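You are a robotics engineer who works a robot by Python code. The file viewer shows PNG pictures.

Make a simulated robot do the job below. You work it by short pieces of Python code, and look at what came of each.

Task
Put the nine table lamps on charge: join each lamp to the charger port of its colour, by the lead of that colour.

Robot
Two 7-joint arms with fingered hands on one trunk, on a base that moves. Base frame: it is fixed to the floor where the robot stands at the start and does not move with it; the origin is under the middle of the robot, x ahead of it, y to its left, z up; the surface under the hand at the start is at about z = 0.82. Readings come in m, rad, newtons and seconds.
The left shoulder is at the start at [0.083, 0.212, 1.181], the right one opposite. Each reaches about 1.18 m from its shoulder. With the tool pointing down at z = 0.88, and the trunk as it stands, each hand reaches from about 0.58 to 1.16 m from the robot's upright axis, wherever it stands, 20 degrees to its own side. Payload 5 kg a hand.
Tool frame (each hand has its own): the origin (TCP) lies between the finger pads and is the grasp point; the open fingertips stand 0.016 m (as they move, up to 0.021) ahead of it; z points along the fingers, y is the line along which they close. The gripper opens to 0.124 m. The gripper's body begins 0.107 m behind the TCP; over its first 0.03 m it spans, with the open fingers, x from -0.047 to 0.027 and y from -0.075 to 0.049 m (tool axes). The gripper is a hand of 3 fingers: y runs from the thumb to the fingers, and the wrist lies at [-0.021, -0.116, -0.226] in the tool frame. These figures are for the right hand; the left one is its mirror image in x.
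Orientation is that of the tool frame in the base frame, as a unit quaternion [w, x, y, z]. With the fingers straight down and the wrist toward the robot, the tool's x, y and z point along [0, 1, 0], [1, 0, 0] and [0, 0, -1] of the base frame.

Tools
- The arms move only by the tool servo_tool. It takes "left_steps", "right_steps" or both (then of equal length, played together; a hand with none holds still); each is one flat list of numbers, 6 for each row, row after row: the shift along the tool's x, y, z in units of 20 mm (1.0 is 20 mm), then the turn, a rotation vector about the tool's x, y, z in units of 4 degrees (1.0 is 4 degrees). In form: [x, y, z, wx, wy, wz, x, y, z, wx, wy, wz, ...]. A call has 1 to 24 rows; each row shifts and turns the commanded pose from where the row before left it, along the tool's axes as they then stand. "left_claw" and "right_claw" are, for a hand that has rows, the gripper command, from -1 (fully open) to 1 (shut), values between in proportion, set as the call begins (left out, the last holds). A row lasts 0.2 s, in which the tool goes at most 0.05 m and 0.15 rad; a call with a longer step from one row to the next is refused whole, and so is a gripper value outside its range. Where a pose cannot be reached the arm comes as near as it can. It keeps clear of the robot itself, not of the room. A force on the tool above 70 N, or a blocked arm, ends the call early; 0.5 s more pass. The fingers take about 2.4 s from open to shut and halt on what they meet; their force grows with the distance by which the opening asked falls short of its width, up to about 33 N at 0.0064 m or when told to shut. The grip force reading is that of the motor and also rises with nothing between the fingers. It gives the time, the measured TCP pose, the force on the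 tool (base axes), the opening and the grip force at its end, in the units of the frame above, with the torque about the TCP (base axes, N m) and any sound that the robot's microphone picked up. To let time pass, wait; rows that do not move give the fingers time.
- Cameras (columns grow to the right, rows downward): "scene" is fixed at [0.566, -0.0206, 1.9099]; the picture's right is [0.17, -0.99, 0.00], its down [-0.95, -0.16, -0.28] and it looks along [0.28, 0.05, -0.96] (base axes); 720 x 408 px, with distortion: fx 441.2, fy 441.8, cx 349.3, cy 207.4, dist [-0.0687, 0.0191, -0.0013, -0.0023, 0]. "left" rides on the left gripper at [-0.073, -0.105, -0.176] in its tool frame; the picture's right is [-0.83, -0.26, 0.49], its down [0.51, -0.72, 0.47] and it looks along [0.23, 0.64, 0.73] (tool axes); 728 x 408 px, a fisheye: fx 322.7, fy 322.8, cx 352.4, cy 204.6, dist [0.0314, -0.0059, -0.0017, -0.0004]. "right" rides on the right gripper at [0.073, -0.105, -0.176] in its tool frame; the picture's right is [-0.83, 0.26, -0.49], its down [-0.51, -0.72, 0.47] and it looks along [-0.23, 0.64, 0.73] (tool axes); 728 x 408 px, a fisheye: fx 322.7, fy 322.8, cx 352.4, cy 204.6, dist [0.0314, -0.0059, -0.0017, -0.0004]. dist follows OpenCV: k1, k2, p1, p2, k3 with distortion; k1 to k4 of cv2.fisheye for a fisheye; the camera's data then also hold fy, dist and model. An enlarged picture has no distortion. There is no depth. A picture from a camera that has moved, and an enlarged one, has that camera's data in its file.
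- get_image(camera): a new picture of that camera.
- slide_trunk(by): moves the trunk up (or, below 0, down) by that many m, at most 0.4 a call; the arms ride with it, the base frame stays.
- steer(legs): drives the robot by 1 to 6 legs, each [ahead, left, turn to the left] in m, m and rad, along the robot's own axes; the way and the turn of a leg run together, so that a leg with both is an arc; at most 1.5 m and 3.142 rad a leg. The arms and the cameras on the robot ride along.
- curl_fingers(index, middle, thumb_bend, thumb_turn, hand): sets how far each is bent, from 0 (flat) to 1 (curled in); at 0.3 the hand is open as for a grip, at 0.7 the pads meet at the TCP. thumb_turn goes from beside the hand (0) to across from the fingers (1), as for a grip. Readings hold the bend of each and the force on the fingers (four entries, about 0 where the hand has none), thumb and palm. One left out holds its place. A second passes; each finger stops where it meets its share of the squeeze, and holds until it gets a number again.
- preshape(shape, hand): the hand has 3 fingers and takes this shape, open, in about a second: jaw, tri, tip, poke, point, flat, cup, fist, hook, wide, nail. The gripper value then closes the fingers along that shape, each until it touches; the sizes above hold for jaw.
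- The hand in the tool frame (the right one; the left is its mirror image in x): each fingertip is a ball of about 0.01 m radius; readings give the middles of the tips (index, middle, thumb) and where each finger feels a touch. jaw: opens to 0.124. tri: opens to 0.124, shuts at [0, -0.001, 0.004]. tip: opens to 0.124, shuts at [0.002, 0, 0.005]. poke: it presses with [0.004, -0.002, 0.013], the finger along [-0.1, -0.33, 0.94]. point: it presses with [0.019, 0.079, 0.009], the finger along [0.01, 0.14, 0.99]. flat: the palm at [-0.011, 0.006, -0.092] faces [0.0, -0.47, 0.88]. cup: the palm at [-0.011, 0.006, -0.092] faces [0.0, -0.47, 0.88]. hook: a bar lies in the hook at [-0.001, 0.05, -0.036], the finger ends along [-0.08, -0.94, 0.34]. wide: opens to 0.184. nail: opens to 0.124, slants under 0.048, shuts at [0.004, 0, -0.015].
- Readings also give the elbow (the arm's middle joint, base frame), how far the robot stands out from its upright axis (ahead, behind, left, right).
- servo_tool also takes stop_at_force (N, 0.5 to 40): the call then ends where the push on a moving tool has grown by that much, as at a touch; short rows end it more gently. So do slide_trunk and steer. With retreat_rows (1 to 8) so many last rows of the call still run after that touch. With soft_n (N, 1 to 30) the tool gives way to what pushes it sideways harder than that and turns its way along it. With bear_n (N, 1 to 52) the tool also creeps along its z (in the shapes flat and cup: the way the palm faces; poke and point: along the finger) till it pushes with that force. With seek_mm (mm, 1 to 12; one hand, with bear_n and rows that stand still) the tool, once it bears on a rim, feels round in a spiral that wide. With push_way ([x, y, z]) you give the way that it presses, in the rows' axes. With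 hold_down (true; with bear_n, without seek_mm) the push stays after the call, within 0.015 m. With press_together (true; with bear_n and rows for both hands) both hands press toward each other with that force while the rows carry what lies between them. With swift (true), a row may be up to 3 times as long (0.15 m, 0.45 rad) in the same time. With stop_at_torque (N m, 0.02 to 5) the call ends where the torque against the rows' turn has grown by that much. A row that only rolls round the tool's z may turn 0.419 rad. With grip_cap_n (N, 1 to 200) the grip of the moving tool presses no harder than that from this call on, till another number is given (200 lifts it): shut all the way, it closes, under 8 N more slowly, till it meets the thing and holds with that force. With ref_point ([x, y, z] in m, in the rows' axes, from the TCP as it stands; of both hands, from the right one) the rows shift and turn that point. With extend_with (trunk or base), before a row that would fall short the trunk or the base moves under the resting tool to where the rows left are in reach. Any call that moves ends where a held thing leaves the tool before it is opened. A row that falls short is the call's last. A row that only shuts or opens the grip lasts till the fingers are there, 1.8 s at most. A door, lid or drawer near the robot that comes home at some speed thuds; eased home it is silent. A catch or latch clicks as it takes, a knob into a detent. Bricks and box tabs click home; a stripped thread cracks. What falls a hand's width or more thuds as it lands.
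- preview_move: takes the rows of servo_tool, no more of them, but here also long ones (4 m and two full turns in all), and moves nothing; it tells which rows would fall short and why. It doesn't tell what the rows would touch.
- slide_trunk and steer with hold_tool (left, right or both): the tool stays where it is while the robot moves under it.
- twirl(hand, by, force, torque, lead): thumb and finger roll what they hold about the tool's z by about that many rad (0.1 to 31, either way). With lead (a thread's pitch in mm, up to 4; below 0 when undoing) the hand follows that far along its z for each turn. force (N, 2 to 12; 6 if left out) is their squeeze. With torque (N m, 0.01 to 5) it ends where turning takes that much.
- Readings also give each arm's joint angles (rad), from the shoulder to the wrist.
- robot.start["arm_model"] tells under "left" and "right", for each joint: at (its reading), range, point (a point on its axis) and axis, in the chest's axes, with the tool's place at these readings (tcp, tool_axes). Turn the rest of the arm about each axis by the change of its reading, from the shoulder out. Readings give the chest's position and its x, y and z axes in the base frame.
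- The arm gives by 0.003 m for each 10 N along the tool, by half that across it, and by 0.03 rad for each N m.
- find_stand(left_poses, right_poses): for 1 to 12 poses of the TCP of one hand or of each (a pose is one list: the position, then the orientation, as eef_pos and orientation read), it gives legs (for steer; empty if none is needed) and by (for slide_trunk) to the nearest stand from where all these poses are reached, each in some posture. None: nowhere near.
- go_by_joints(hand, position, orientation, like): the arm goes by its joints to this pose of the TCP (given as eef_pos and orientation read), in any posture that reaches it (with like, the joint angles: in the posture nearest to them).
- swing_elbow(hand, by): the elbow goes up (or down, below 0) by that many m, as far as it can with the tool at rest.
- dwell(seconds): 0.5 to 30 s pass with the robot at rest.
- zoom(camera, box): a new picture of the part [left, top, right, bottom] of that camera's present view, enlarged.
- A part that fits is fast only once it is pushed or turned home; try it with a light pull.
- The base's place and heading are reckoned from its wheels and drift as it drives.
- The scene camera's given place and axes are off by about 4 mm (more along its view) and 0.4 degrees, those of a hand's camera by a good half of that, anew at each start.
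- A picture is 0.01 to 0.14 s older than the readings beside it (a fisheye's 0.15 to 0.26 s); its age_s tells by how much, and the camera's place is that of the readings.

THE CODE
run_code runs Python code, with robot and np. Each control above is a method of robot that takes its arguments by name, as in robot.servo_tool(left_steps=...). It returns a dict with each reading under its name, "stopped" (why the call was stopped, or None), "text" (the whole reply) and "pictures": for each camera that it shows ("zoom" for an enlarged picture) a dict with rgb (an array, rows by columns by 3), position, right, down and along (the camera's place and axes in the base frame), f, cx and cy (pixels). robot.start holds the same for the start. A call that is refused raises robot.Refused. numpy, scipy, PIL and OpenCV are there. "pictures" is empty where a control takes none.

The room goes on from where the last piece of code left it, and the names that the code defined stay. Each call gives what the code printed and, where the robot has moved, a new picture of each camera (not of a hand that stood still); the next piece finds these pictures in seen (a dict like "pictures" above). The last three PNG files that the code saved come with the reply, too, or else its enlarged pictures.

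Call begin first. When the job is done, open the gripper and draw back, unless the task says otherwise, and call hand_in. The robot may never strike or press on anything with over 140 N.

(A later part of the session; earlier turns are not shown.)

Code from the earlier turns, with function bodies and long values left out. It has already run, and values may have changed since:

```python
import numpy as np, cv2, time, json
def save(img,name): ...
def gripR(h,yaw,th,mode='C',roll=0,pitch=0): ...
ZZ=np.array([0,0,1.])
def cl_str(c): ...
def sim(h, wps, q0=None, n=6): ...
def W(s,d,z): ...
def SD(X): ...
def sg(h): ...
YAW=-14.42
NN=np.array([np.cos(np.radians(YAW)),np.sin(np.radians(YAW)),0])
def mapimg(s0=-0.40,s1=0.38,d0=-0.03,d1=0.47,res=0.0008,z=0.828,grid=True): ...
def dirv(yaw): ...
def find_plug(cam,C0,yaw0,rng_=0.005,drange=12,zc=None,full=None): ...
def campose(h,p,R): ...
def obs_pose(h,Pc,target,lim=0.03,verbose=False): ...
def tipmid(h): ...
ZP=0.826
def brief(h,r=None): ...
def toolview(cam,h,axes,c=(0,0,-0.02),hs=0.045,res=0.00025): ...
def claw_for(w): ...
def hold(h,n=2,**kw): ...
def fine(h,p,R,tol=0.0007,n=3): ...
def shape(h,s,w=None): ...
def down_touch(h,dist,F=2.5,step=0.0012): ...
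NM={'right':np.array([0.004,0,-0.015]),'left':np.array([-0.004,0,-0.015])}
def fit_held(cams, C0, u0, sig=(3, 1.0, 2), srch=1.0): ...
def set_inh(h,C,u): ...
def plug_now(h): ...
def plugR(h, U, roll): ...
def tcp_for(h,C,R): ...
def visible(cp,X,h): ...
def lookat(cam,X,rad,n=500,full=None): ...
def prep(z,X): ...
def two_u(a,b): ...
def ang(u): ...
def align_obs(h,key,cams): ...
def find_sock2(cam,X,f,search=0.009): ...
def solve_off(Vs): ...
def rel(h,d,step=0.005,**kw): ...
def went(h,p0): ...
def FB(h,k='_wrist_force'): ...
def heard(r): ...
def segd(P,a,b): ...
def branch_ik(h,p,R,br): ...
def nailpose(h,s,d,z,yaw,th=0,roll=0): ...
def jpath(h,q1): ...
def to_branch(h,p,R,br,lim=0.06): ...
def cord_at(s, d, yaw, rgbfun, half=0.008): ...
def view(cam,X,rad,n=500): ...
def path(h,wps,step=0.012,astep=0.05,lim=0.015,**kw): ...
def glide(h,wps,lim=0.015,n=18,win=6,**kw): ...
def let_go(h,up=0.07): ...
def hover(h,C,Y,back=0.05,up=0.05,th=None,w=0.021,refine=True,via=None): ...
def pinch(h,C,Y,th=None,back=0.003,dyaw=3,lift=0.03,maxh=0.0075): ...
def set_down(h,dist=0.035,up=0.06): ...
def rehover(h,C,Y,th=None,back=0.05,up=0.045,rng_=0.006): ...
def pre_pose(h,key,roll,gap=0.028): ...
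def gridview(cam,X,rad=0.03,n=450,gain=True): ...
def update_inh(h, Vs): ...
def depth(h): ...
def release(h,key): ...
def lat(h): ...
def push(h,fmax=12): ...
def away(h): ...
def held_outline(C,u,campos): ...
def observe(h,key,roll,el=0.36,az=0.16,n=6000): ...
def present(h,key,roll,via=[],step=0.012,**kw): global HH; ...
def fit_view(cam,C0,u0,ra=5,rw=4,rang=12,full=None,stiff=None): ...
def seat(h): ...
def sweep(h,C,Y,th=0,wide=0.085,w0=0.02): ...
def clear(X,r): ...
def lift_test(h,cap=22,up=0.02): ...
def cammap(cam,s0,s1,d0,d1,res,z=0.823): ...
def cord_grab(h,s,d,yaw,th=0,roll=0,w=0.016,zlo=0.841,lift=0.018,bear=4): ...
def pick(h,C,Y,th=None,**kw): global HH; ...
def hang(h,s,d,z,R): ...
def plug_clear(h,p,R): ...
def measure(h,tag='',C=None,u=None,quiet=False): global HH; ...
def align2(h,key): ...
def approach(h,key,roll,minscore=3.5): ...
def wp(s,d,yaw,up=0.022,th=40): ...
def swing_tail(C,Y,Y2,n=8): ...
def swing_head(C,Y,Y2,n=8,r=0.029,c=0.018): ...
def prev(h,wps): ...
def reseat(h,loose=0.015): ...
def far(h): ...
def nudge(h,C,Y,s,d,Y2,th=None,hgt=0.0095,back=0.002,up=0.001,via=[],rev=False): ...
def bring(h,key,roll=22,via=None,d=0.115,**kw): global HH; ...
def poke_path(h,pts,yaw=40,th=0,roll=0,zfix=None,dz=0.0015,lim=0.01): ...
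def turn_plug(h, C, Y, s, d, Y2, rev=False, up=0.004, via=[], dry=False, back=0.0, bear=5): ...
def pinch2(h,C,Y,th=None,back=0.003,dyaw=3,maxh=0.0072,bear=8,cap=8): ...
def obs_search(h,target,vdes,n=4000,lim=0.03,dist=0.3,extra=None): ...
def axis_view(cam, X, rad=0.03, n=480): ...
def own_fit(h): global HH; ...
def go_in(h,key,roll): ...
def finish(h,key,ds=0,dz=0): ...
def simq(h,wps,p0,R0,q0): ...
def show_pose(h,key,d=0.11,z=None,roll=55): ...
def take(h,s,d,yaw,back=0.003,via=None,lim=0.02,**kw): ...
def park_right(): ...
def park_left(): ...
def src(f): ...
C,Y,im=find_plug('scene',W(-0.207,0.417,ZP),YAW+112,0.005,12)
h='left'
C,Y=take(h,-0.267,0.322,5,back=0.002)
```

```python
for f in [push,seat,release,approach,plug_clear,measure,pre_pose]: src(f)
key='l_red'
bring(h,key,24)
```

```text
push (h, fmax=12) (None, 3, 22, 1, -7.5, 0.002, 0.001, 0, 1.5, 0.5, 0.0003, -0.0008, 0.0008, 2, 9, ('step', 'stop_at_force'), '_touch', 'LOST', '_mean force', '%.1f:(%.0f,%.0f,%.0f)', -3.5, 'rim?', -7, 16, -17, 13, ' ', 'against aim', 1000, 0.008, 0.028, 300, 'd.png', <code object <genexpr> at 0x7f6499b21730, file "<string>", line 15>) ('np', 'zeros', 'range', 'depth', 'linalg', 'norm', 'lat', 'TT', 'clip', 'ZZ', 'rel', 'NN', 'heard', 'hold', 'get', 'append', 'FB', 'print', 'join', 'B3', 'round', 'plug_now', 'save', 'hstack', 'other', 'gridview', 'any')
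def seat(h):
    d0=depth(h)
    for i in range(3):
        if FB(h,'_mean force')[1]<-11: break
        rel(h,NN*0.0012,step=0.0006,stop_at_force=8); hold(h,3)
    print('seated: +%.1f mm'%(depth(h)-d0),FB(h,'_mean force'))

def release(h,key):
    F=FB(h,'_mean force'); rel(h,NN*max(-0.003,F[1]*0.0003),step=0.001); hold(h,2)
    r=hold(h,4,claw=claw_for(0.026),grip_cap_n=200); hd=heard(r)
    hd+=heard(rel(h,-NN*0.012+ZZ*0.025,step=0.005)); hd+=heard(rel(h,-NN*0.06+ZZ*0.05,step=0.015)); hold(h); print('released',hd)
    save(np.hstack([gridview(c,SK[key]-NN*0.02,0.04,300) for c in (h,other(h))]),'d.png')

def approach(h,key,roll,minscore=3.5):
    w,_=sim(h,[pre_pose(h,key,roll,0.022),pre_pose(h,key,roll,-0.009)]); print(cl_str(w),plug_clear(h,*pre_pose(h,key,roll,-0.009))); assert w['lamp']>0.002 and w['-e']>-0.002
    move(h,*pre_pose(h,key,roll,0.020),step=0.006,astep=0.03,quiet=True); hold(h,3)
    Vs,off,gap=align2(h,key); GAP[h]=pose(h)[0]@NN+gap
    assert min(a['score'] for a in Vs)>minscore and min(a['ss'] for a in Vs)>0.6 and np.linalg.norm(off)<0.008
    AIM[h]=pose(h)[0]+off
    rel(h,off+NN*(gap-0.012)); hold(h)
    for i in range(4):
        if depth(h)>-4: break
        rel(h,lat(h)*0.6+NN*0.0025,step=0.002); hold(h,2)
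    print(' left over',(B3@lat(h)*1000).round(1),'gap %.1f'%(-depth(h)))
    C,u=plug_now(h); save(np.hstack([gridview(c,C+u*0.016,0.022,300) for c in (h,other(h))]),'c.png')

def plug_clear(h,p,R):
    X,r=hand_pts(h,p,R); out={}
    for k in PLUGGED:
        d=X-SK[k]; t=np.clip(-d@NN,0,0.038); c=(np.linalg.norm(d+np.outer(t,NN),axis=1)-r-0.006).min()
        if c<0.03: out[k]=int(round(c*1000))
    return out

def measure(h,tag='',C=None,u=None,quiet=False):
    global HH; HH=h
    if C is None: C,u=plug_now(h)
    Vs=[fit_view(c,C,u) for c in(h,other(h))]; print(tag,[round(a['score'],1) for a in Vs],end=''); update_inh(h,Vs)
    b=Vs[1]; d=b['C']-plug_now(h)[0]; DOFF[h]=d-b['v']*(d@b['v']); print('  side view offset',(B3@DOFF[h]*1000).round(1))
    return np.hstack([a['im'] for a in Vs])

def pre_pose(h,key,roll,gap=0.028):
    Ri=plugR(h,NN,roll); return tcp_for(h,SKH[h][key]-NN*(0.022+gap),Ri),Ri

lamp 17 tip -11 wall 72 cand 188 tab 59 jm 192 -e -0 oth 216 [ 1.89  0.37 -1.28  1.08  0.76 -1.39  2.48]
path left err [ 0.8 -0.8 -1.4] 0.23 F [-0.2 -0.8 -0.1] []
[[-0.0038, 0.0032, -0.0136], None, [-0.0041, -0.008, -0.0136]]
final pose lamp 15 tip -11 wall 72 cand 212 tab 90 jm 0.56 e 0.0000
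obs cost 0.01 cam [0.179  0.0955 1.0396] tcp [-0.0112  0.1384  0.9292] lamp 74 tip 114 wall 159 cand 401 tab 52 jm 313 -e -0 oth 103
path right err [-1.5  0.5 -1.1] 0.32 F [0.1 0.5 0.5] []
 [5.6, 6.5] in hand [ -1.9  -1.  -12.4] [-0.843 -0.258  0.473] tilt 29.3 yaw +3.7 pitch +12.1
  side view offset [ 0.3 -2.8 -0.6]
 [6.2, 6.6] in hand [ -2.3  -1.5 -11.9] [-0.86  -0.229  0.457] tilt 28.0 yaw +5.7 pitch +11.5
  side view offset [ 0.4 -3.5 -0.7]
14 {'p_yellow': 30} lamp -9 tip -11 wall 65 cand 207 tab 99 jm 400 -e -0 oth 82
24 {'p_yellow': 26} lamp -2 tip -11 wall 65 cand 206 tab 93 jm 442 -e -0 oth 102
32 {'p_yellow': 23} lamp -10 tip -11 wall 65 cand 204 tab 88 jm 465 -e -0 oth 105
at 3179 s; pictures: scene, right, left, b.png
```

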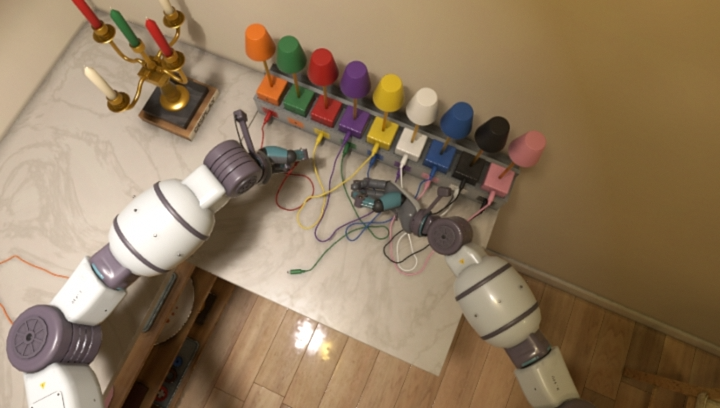

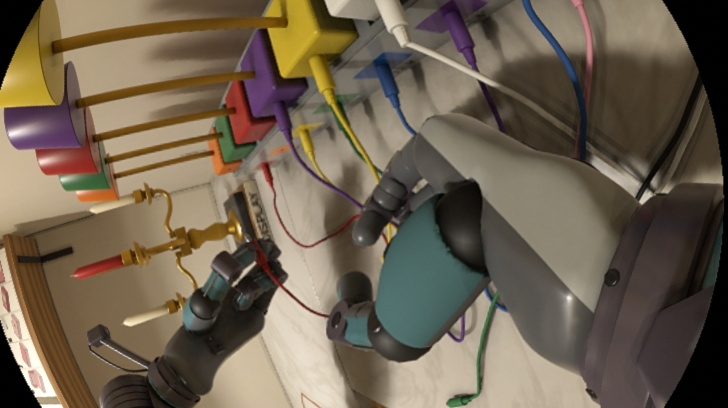

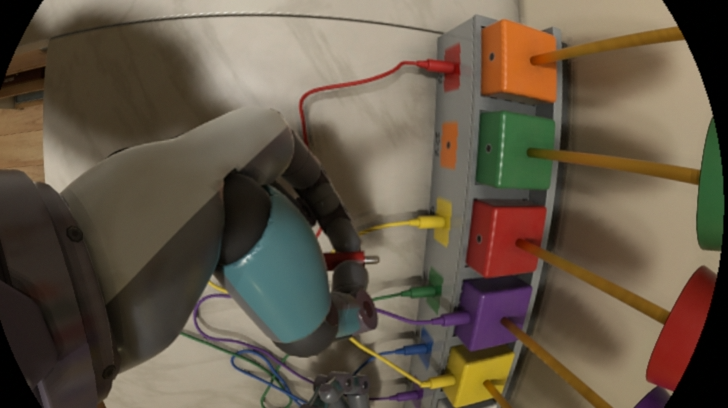

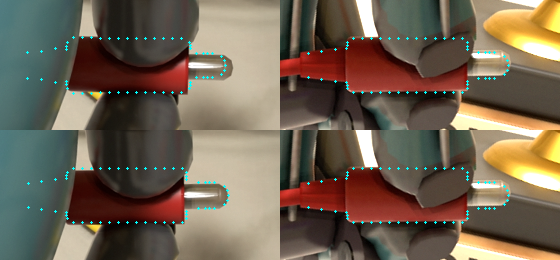

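```python
R=gripR(h,YAW-2,36); P=tcp_for(h,W(-0.225,0.085,0.850),R)
w,q=sim(h,[(P,R),(P-ZZ*0.022,R)]); print(cl_str(w),np.round(q,2))
assert min(w['lamp'],w['cand'],w['oth'])>0.02
path(h,[(P,R)],step=0.01,astep=0.06); hold(h,2)
save(mapimg(-0.40,0.0,-0.05,0.30,0.0005),'m.png')
```

```text
lamp 91 tip 66 wall 151 cand 144 tab 13 jm 424 -e -0 oth 64 [ 1.86  0.57 -1.57  1.35  0.5  -1.34  2.49]
path left err [-1.7  1.7  0.3] 0.41 F [ 0.3 -0.7  1.2] []
at 3184 s; pictures: scene, left, m.png
```

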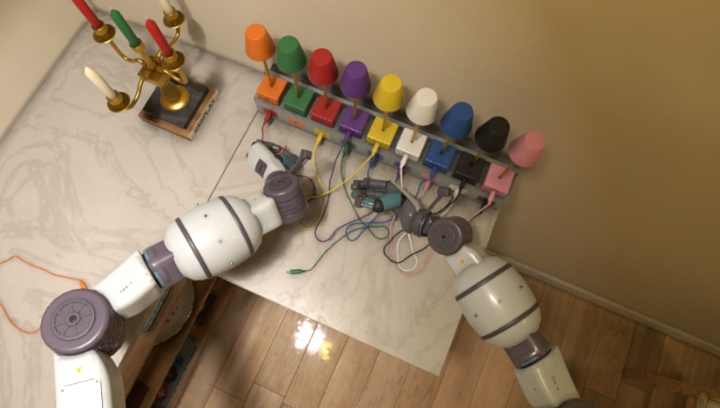

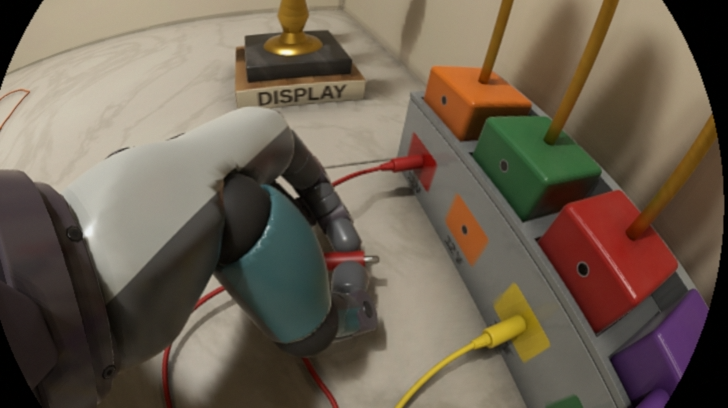

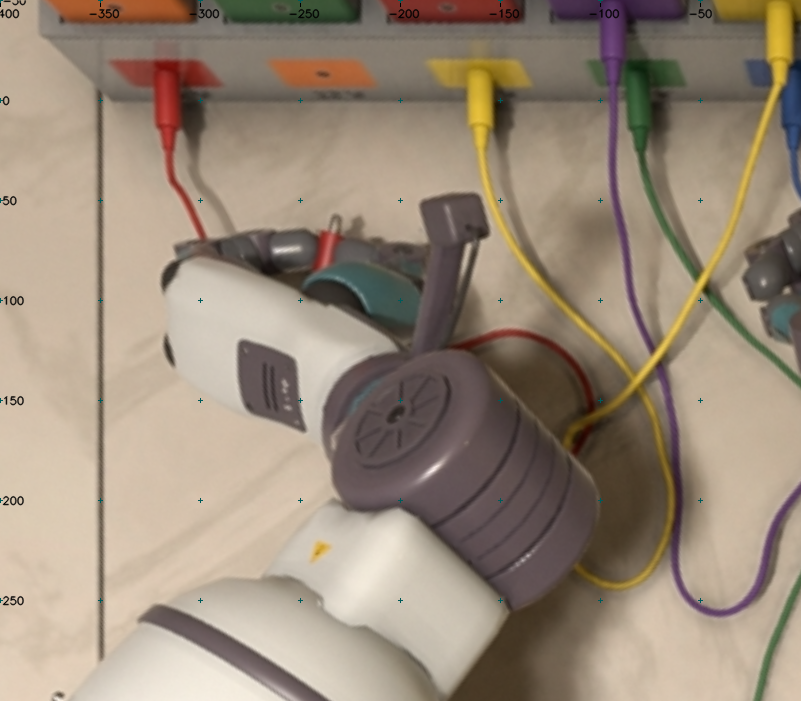

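```python
set_down(h,0.035,0.05)
rel(h,-NN*0.04,step=0.01); hold(h,3)
C,Y,im=find_plug(h,W(-0.225,0.085,ZP),YAW-5,0.008,25); save(im,'a.png'); print(SD(C),Y-YAW)
save(gridview(h,C,0.07,500),'b.png')
```

```text
STOPPED stopped in row 13 (left hand): the force on the tool changed by as much as was asked; the commanded pose now lies on the row's line, as far along as the tool got
down True [-226.   87.  828.]
plug left [-237.8   83.9  826. ] yaw -25.2 score 6.94
[-0.2378  0.0839  0.826 ] -10.787907435778182
at 3193 s; pictures: scene, left, a.png, b.png
```

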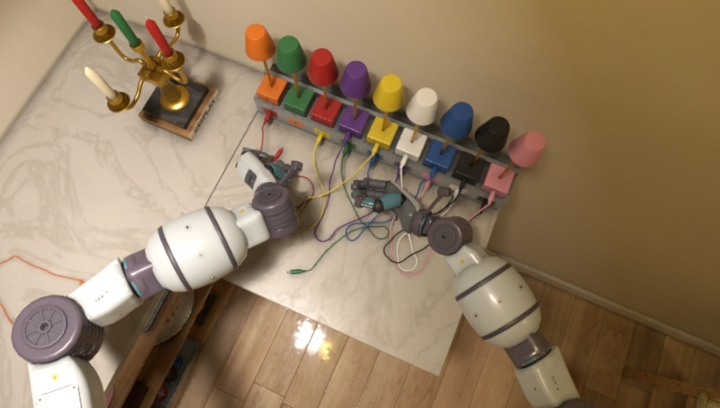

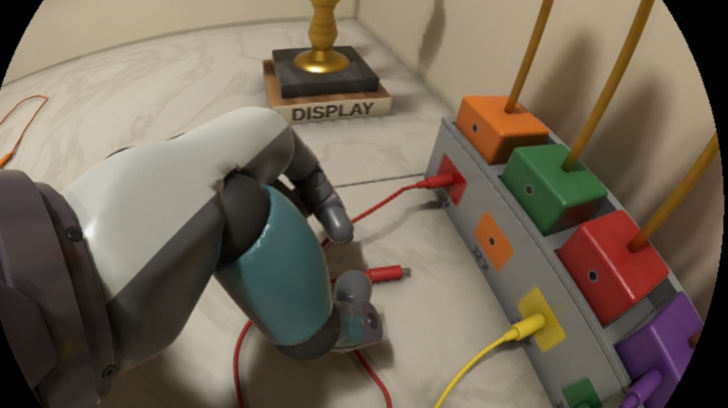

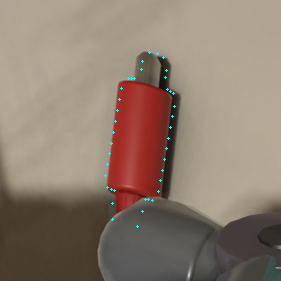

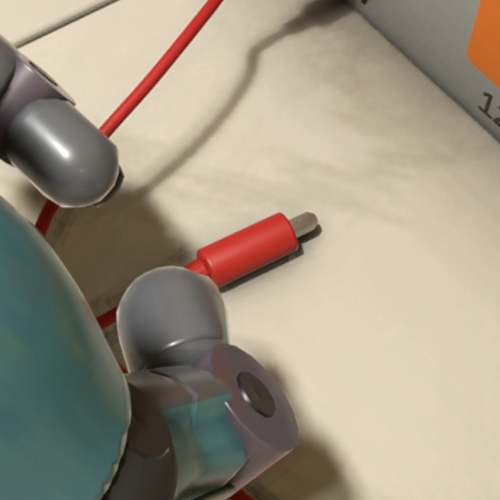

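```python
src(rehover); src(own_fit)
shape(h,'nail',0.021)
C,Y,im3=rehover(h,C,Y,back=0.042,up=0.04,rng_=0.003); save(im3,'a.png')
pick(h,C,Y,back=0.0045); own_fit(h)
```

```text
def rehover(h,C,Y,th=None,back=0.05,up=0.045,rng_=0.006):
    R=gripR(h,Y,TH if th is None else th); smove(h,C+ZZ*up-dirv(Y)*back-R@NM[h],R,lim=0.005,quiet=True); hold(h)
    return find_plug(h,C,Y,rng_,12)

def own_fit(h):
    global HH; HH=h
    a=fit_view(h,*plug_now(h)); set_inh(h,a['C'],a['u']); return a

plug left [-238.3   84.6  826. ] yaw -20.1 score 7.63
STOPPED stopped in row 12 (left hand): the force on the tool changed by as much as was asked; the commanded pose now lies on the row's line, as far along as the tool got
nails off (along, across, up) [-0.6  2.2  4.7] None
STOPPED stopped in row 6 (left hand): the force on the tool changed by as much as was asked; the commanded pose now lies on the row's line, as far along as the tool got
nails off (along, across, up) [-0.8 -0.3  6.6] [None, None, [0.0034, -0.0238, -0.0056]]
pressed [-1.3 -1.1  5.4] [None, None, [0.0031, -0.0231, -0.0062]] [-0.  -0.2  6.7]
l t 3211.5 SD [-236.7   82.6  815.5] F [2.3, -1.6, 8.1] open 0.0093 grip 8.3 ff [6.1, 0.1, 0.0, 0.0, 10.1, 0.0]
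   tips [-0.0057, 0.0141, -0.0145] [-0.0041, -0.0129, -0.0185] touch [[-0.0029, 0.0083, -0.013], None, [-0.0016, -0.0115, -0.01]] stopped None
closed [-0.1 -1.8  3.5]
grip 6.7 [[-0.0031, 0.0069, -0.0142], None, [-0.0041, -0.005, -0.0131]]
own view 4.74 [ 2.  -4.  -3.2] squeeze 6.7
at 3215 s; pictures: scene, left, a.png, p.png
```

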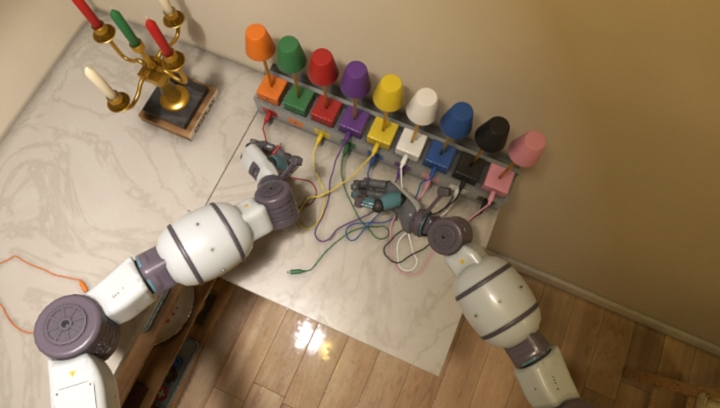

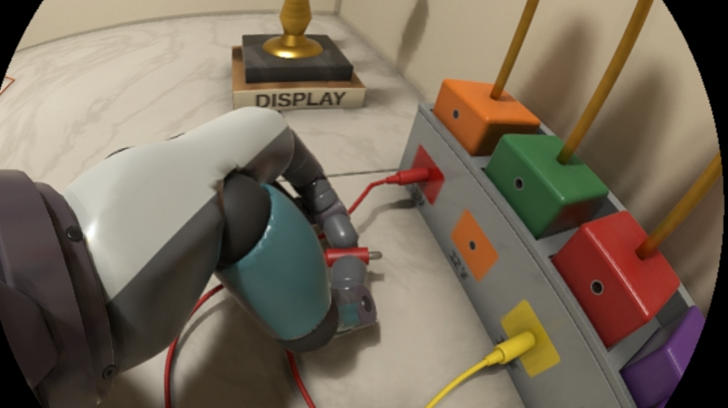

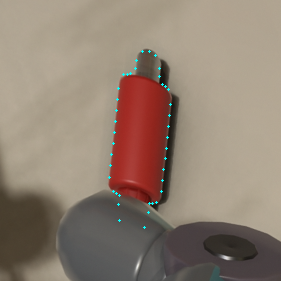

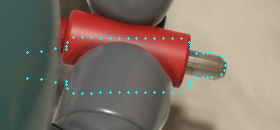

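```python
bring(h,key,24)
```

```text
lamp 14 tip -8 wall 77 cand 131 tab 55 jm 475 -e -0 oth 97 [ 1.95  0.43 -1.38  1.1   0.93 -1.26  2.28]
path left err [-0.4 -3.4  2.2] 0.51 F [-0.4  0.3 -0.6] []
[[-0.0044, 0.0067, -0.013], None, [-0.004, -0.0052, -0.0135]]
final pose lamp 15 tip -8 wall 77 cand 206 tab 92 jm 0.70 e 0.0000
obs cost 0.01 cam [0.1866 0.0982 1.0387] tcp [0.0014 0.1362 0.9184] lamp 80 tip 115 wall 162 cand 410 tab 42 jm 965 -e -0 oth 112
path right err [ 0.1 -1.3 -1.1] 0.22 F [ 0.3 -0.2 -1.3] []
 [6.1, 6.6] in hand [ -5.9   1.  -12.2] [-0.836 -0.151  0.528] tilt 32.3 yaw -6.9 pitch +9.9
  side view offset [ 0.4 -3.9 -0.5]
 [6.6, 6.6] in hand [ -5.7   1.2 -12.3] [-0.833 -0.155  0.531] tilt 32.5 yaw -7.2 pitch +10.0
  side view offset [ 0.4 -3.9 -0.5]
14 {'l_purple': 29, 'p_yellow': 28} lamp 11 tip -9 wall 76 cand 205 tab 95 jm 444 -e -0 oth 84
24 {'p_yellow': 25} lamp 15 tip -9 wall 76 cand 205 tab 89 jm 469 -e -0 oth 107
32 {'p_yellow': 22} lamp 14 tip -9 wall 76 cand 202 tab 84 jm 501 -e -0 oth 120
at 3222 s; pictures: scene, right, left, b.png
```

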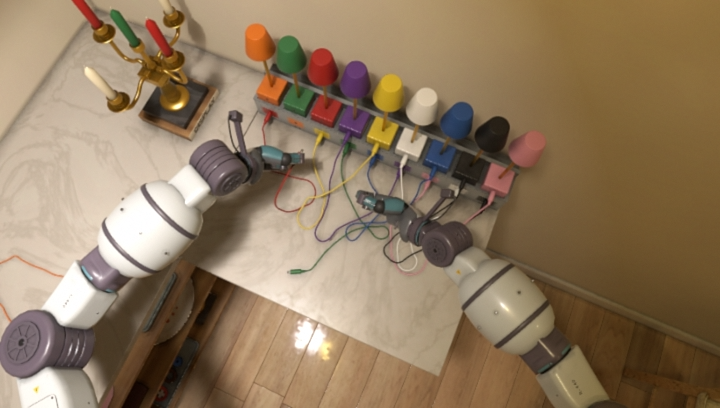

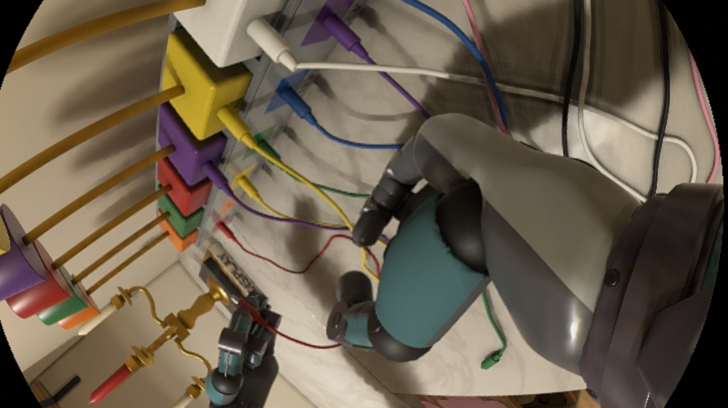

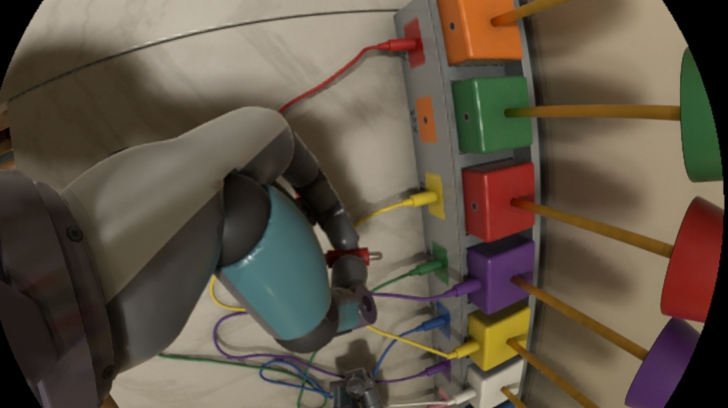

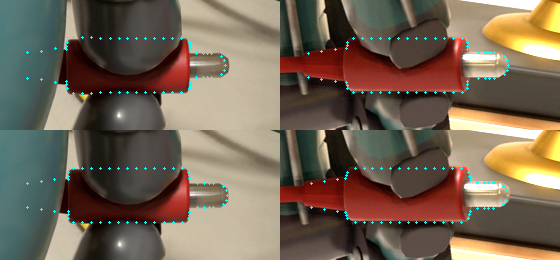

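```python
go_in(h,key,24)
print(hold(h,2).get(h+'_touch'))
```

```text
path left err [0.9 0.4 0.2] 0.51 F [ 1.  -0.2 -0.9] []
lamp 15 tip -9 wall 76 cand 209 tab 89 jm 479 -e -0 oth 105 {'p_yellow': 25}
  left score 6.25 x [ 0.7  0.8 -0.1] sock 0.79 [0.9 0.  7.5] wn [ 0.99 -0.14] e 0.7
  right score 7.19 x [1.6 1.4 0.2] sock 0.95 [-2.8 -0.  -4.1] wn [ 0.34 -0.94] e 0.0
 off [0.7 0.  0.3] gaps [21.3 22.9] lsq [ 0.9 22.1  0.2]
 left over [ 1.4 -0.  -0.7] gap 3.8
[[-0.0044, 0.0066, -0.0131], None, [-0.0039, -0.006, -0.0125]]
at 3233 s; pictures: scene, left, b.png, c.png
```

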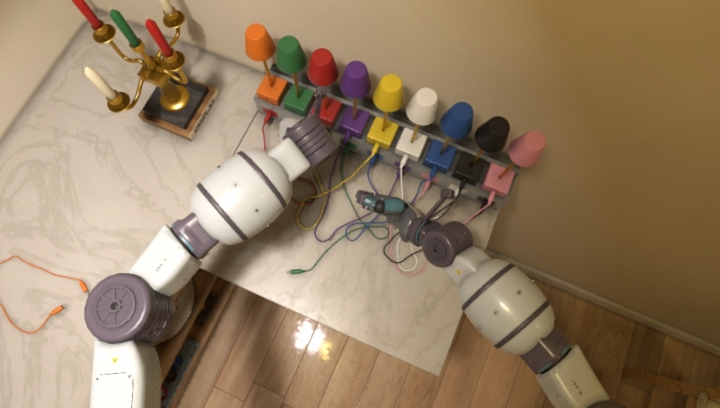

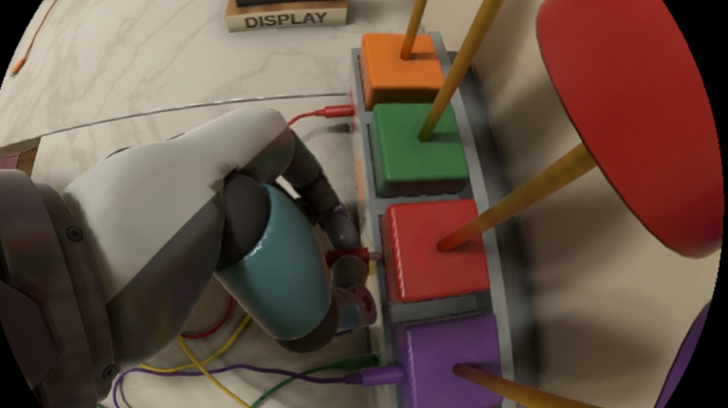

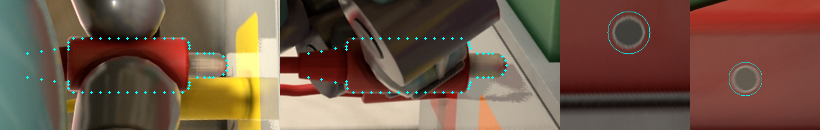

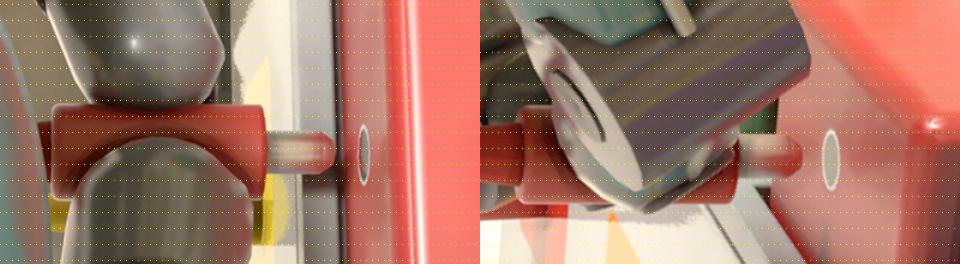

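```python
finish(h,key,0.5,-0.5)
```

```text
-2.6:(-0,0,-0) -0.4:(0,0,-0) 2.0:(0,-1,-0) 3.4:(-0,-3,-1) 5.8:(0,-3,-0) 5.7:(1,-6,0) 7.5:(2,-6,-0) 9.8:(0,-6,-0) 11.5:(0,-8,-0) ['heard: snap'] against aim [1.  0.  0.1]
True
seated: +0.4 mm [  2.2 -12.6  -0.5]
released []
at 3259 s; pictures: scene, left, d.png
```

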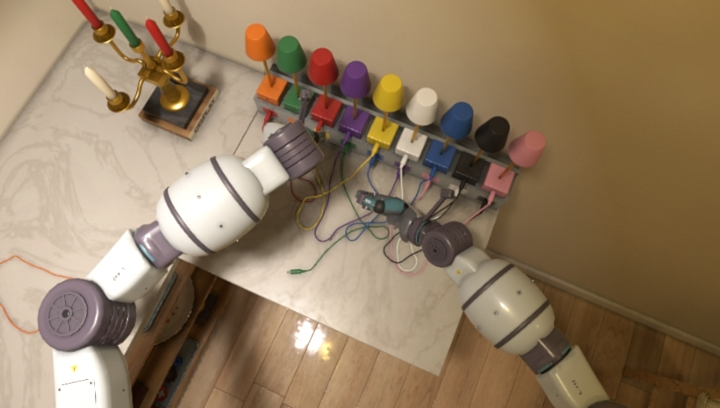

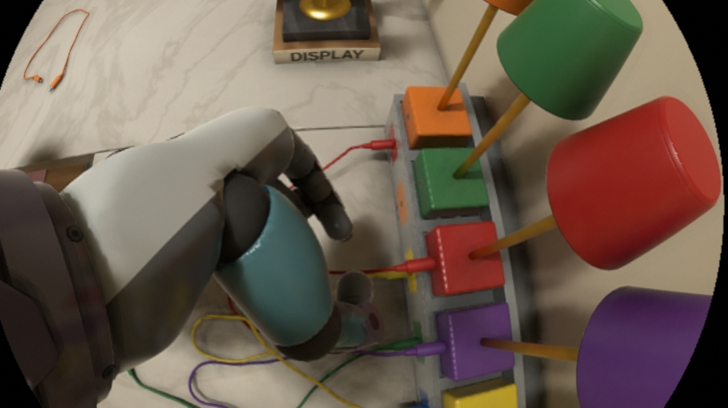

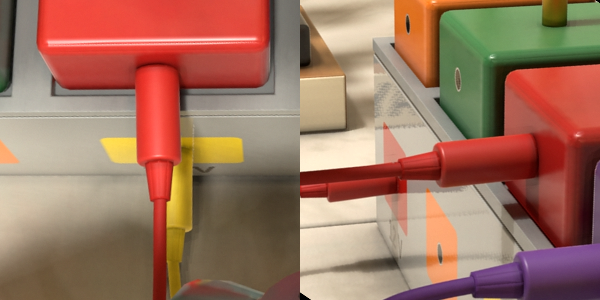

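```python
park_right(); park_left()
save(mapimg(-0.85,0.15,-0.08,0.80,0.001),'m.png')
for nm,(s,d,y) in {'O2':(-0.555,0.678,-33),'O1':(-0.527,0.601,-120)}.items():
    C,Y,im=find_plug('scene',W(s,d,ZP),YAW+y,0.006,15)
    R=gripR(h,Y-3*sg(h),40); w,q=sim(h,[(C+ZZ*0.13-dirv(Y)*0.05-R@NM[h],R),(C+ZZ*0.05-dirv(Y)*0.05-R@NM[h],R),(C+ZZ*0.004-R@NM[h],R)]); print(nm,Y-YAW,cl_str(w),np.round(q,2))
```

```text
path right err [-1.9  4.4 -0.4] 0.3 F [-0.1  0.1 -0.8] []
path left err [0.9 0.5 0.3] 0.46 F [ 0.1 -0.4 -0.8] []
plug scene [-555.6  678.3  826. ] yaw -46.9 score 7.42
O2 -32.46122026151294 lamp 553 tip 531 wall 222 cand 277 tab 9 jm 428 -e -0 oth 582 [ 1.94  1.98 -1.92  1.92  1.15 -0.16  1.29]
plug scene [-526.1  603.6  826. ] yaw -133.3 score 8.29
O1 -118.84604667269387 lamp 525 tip 515 wall 100 cand 249 tab 9 jm 284 -e -0 oth 519 [ 1.69  1.4  -1.51  1.11  2.58 -1.46 -1.  ]
at 3266 s; pictures: scene, right, left, m.png
```

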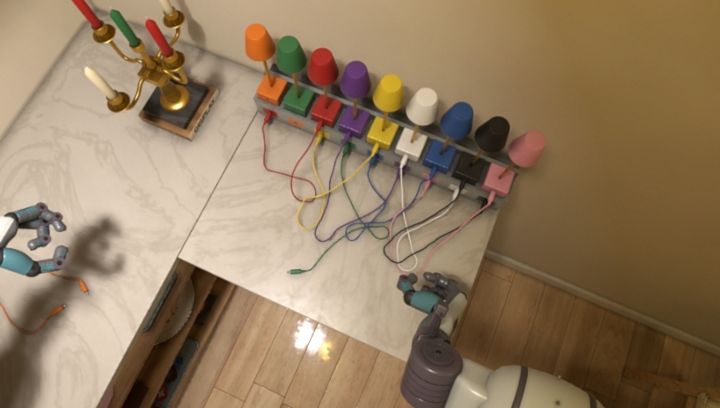

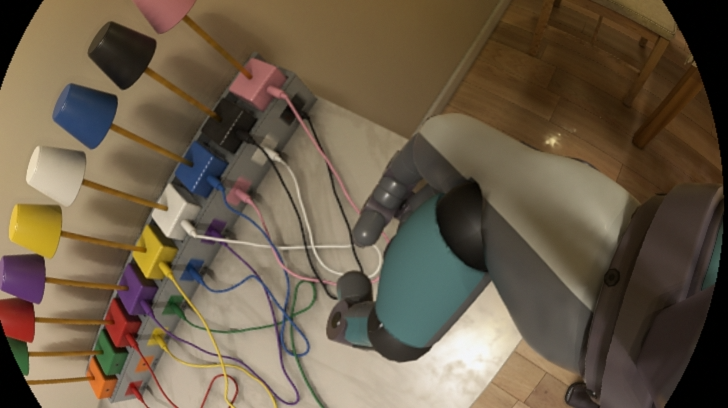

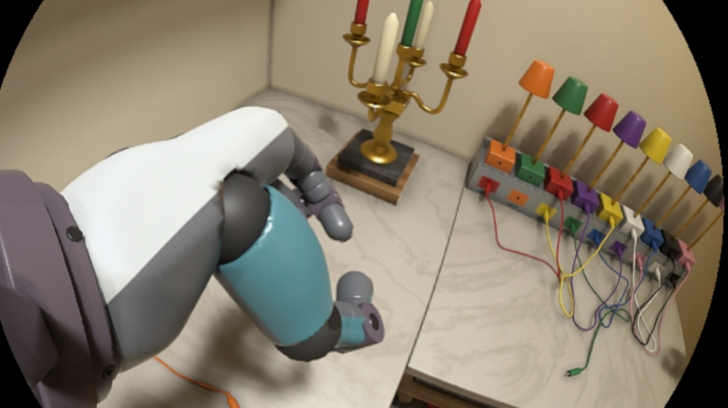

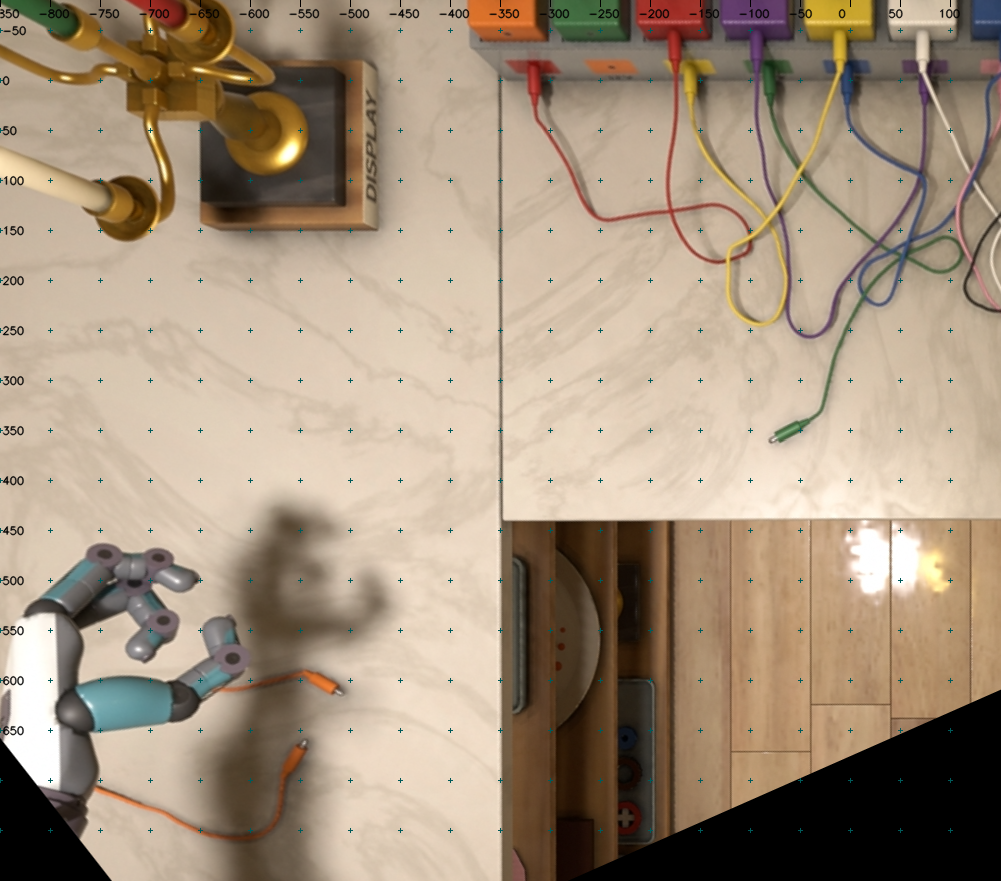

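```python
C,Y=take(h,-0.526,0.6036,-119,back=0.004)
```

```text
plug scene [-526.1  603.7  826. ] yaw -133.3 score 8.30
lamp 525 tip 515 wall 100 cand 249 tab 9 jm 284 -e -0 oth 519 [ 1.69  1.4  -1.51  1.11  2.58 -1.46 -1.  ]
path left err [ 1.2  0.4 -0. ] 0.21 F [ 0.2  0.3 -1.7] []
at the plug: lamp 562 tip 595 wall 120 cand 295 tab 10 jm 272 -e -0 oth 522 [1.918, 1.281, -1.703, 0.867, 2.59, -1.648, -1.042]
plug left [-520.1  602.8  826. ] yaw -134.4 score 8.24
plug left [-519.5  604.4  826. ] yaw -133.3 score 7.85
STOPPED stopped in row 12 (left hand): the force on the tool changed by as much as was asked; the commanded pose now lies on the row's line, as far along as the tool got
nails off (along, across, up) [-0.3 -1.4  4.1] [None, None, [0.0033, -0.0243, -0.006]]
pressed [-0.4 -1.5  3.7] [None, None, [0.0027, -0.0232, -0.0062]] [-0.3 -0.3  6.9]
l t 3280.5 SD [-516.9  606.6  813.9] F [-1.3, 2.6, 7.3] open 0.0052 grip 7.3 ff [6.0, 0.1, 0.0, 0.1, 13.4, 0.1]
   tips [-0.0054, 0.0093, -0.0145] [-0.0051, -0.0174, -0.0166] touch [[-0.0032, 0.0016, -0.0129], None, [-0.0002, -0.0147, -0.0089]] stopped None
closed [ 0.8 -1.2  2. ]
grip 8.8 [[-0.0038, 0.0031, -0.0113], None, [-0.004, -0.0076, -0.01]]
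own view 6.2 [ 0.1 -3.3  0.3] squeeze 8.7
at 3284 s; pictures: scene, left, a.png, p.png
```

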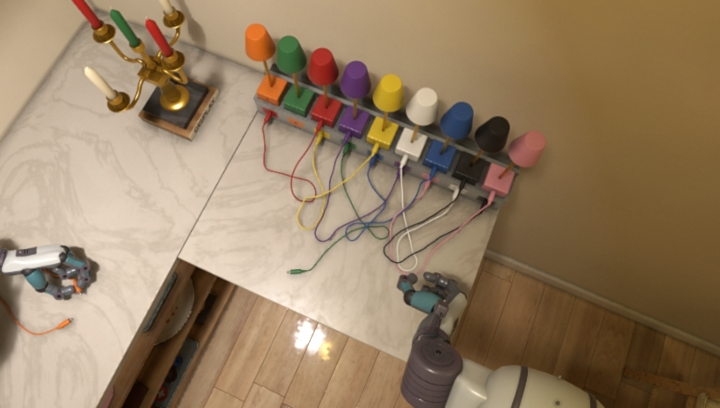

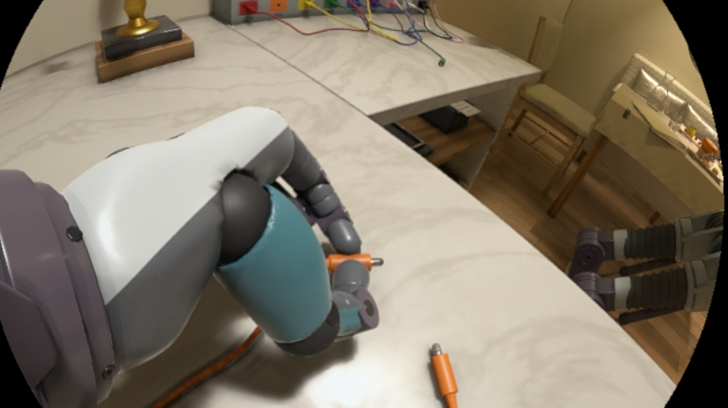

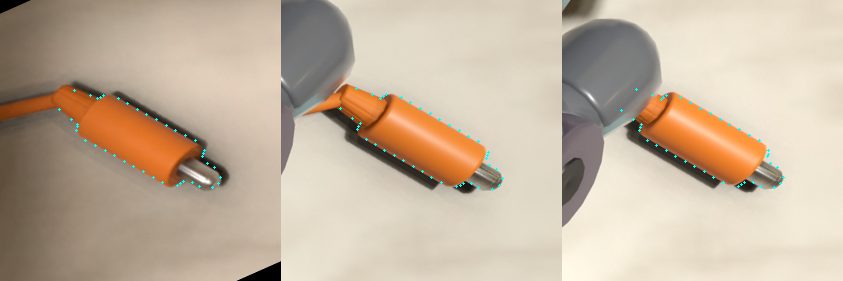

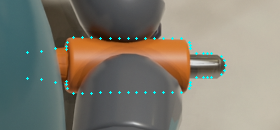

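```python
def carry(h,pts,step=0.012,astep=0.07):
    w=[]
    for s,d,z,y in pts:
        R=gripR(h,YAW+y,40); w.append((tcp_for(h,W(s,d,z),R),R))
    c,q=sim(h,w); print(cl_str(c),np.round(q,2))
    assert min(c['lamp'],c['cand'],c['wall'],c['oth'])>0.025 and c['-e']>-0.003
    path(h,w,step=step,astep=astep); print(hold(h,2).get(h+'_touch'))
carry(h,[(-0.51,0.50,0.875,-75),(-0.46,0.36,0.88,-35),(-0.39,0.27,0.885,-25)])
save(mapimg(-0.85,0.15,-0.08,0.80,0.001),'m.png')
```

```text
lamp 277 tip 252 wall 164 cand 82 tab 42 jm 222 -e -0 oth 471 [ 1.86  1.21 -1.55  1.78  0.59 -0.82  2.12]
path left err [ 0.8 -2.8 -2.9] 0.43 F [-0.1  0.2 -0.2] []
[[-0.0032, 0.0037, -0.0088], None, [-0.0029, -0.0075, -0.0092]]
at 3293 s; pictures: scene, left, m.png
```

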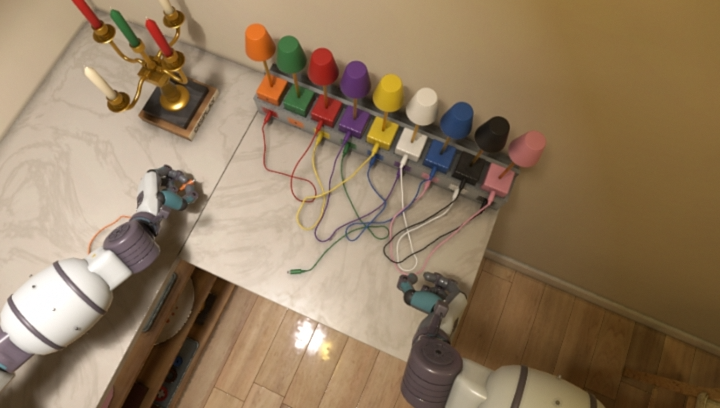

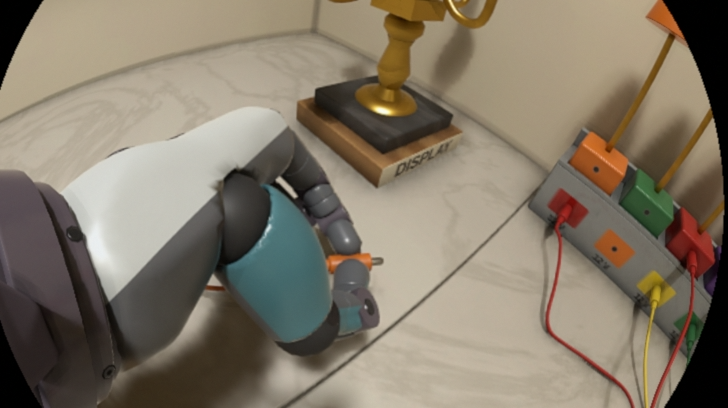

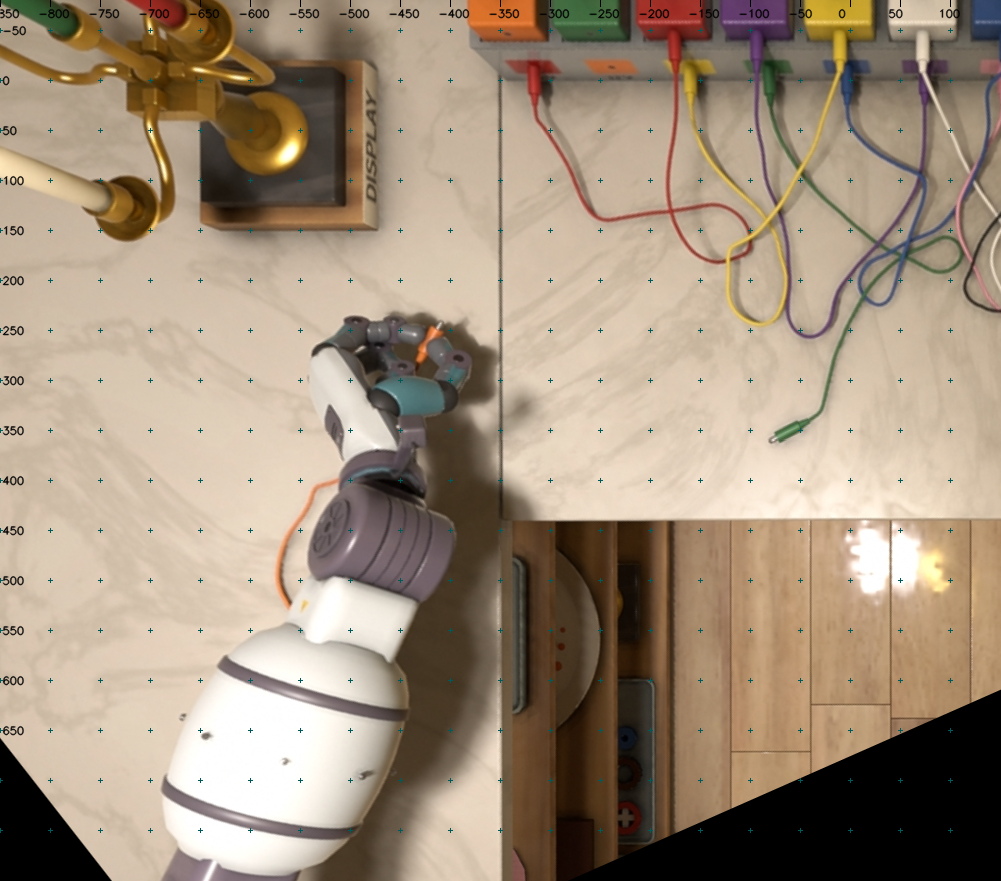

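```python
key='p_orange'
R=gripR(h,YAW-10,40)
bring(h,key,22,via=[(tcp_for(h,W(-0.31,0.19,0.905),R),R)])
```

```text
lamp 16 tip -4 wall 81 cand 98 tab 30 jm 465 -e -0 oth 272 [ 1.86  0.44 -1.38  1.02  0.79 -1.23  2.43]
path left err [-0.5  3.5 -1.2] 0.43 F [ 1.  -0.  -0.1] []
[[-0.0041, 0.0032, -0.008], None, [-0.004, -0.0084, -0.0078]]
final pose lamp 16 tip -4 wall 81 cand 135 tab 33 jm 0.64 e 0.0000
obs cost 0.15 cam [0.1749 0.1147 1.0176] tcp [-0.0251  0.1329  0.9181] lamp 60 tip 105 wall 145 cand 385 tab 40 jm 283 -e -0 oth 162
path right err [0.7 2.8 0.1] 0.28 F [-0.5 -0.4 -0.2] []
 [6.4, 6.9] in hand [-3.8 -1.2 -8. ] [-0.805 -0.09   0.587] tilt 36.1 yaw +3.2 pitch +0.5
  side view offset [ 0.  -2.6 -0.1]
 [6.5, 7.0] in hand [-4.  -1.1 -8. ] [-0.802 -0.099  0.589] tilt 36.3 yaw +2.8 pitch +0.8
  side view offset [ 0.  -2.6 -0.1]
12 {'p_red': 23, 'l_red': 20} lamp 17 tip -1 wall 84 cand 131 tab 38 jm 476 -e -0 oth 82
22 {'p_red': 14, 'l_red': 24} lamp 17 tip -1 wall 84 cand 130 tab 32 jm 514 -e -0 oth 114
30 {'p_red': 7, 'l_red': 30} lamp 17 tip -1 wall 84 cand 127 tab 26 jm 558 -e -0 oth 133
at 3303 s; pictures: scene, right, left, b.png
```

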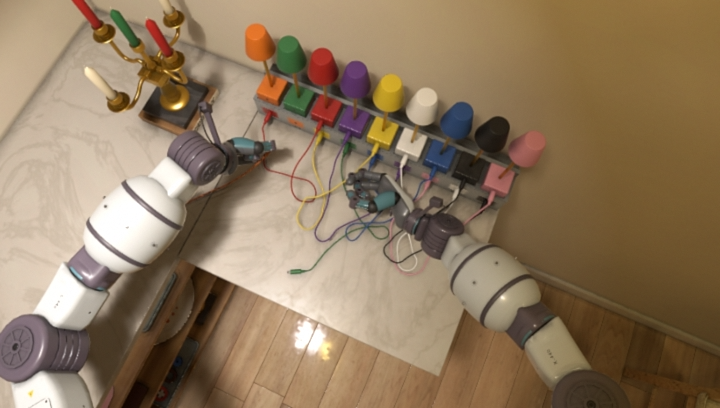

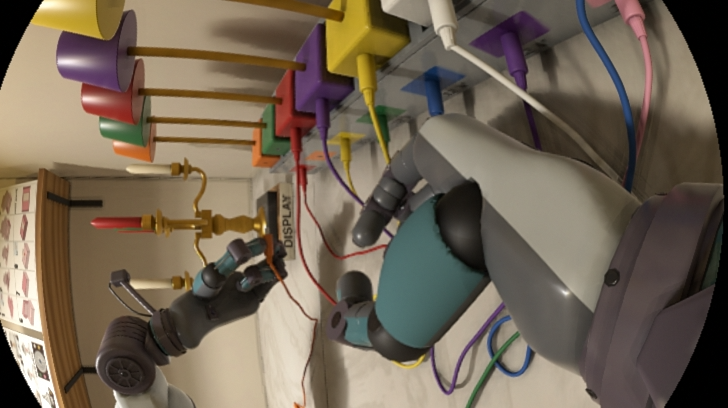

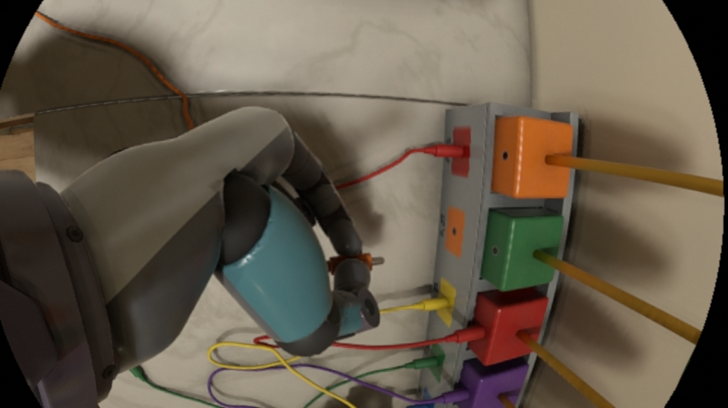

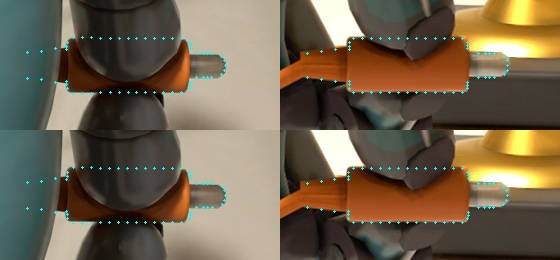

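```python
R=gripR(h,YAW-3,40); P=tcp_for(h,W(-0.218,0.085,0.848),R)
w,q=sim(h,[(P,R),(P-ZZ*0.022,R)]); print(cl_str(w),np.round(q,2))
assert min(w['lamp'],w['cand'],w['oth'])>0.02
path(h,[(P,R)],step=0.01,astep=0.06); print(hold(h,2).get(h+'_touch'))
reseat(h)
```

```text
lamp 97 tip 69 wall 154 cand 136 tab 10 jm 460 -e -0 oth 64 [ 1.79  0.59 -1.51  1.39  0.4  -1.32  2.53]
path left err [ 1.2 -0.1 -0.3] 0.37 F [ 0.6 -0.8 -0.1] []
[[-0.0028, 0.0025, -0.0084], None, [-0.0034, -0.008, -0.0073]]
STOPPED stopped in row 20 (left hand): the force on the tool changed by as much as was asked; the commanded pose now lies on the row's line, as far along as the tool got
touch at [-218.7   91.5  832.3] [[-0.0032, 0.0026, -0.0077], None, [-0.0029, -0.0081, -0.0077]]
pressed [-219.5   90.4  830.4] [[0.0017, 0.021, -0.0061], None, [0.0027, -0.0206, -0.0073]] 0.0153
l t 3317.8 SD [-217.3   83.6  816.1] F [-1.3, -2.7, 8.7] open 0.0066 grip 8.3 ff [6.1, 0.0, 0.1, 0.0, 14.8, 0.0]
   tips [-0.0063, 0.0115, -0.0148] [-0.0049, -0.0163, -0.0173] touch [[-0.0045, 0.0042, -0.0142], None, [-0.002, -0.014, -0.0088]] stopped None
grip 8.5 [[-0.0036, 0.0035, -0.0133], None, [-0.0055, -0.0076, -0.0113]]
own view 5.98 [ 2.9 -3.6  0.5]
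at 3322 s; pictures: scene, left, p.png, a.png
```

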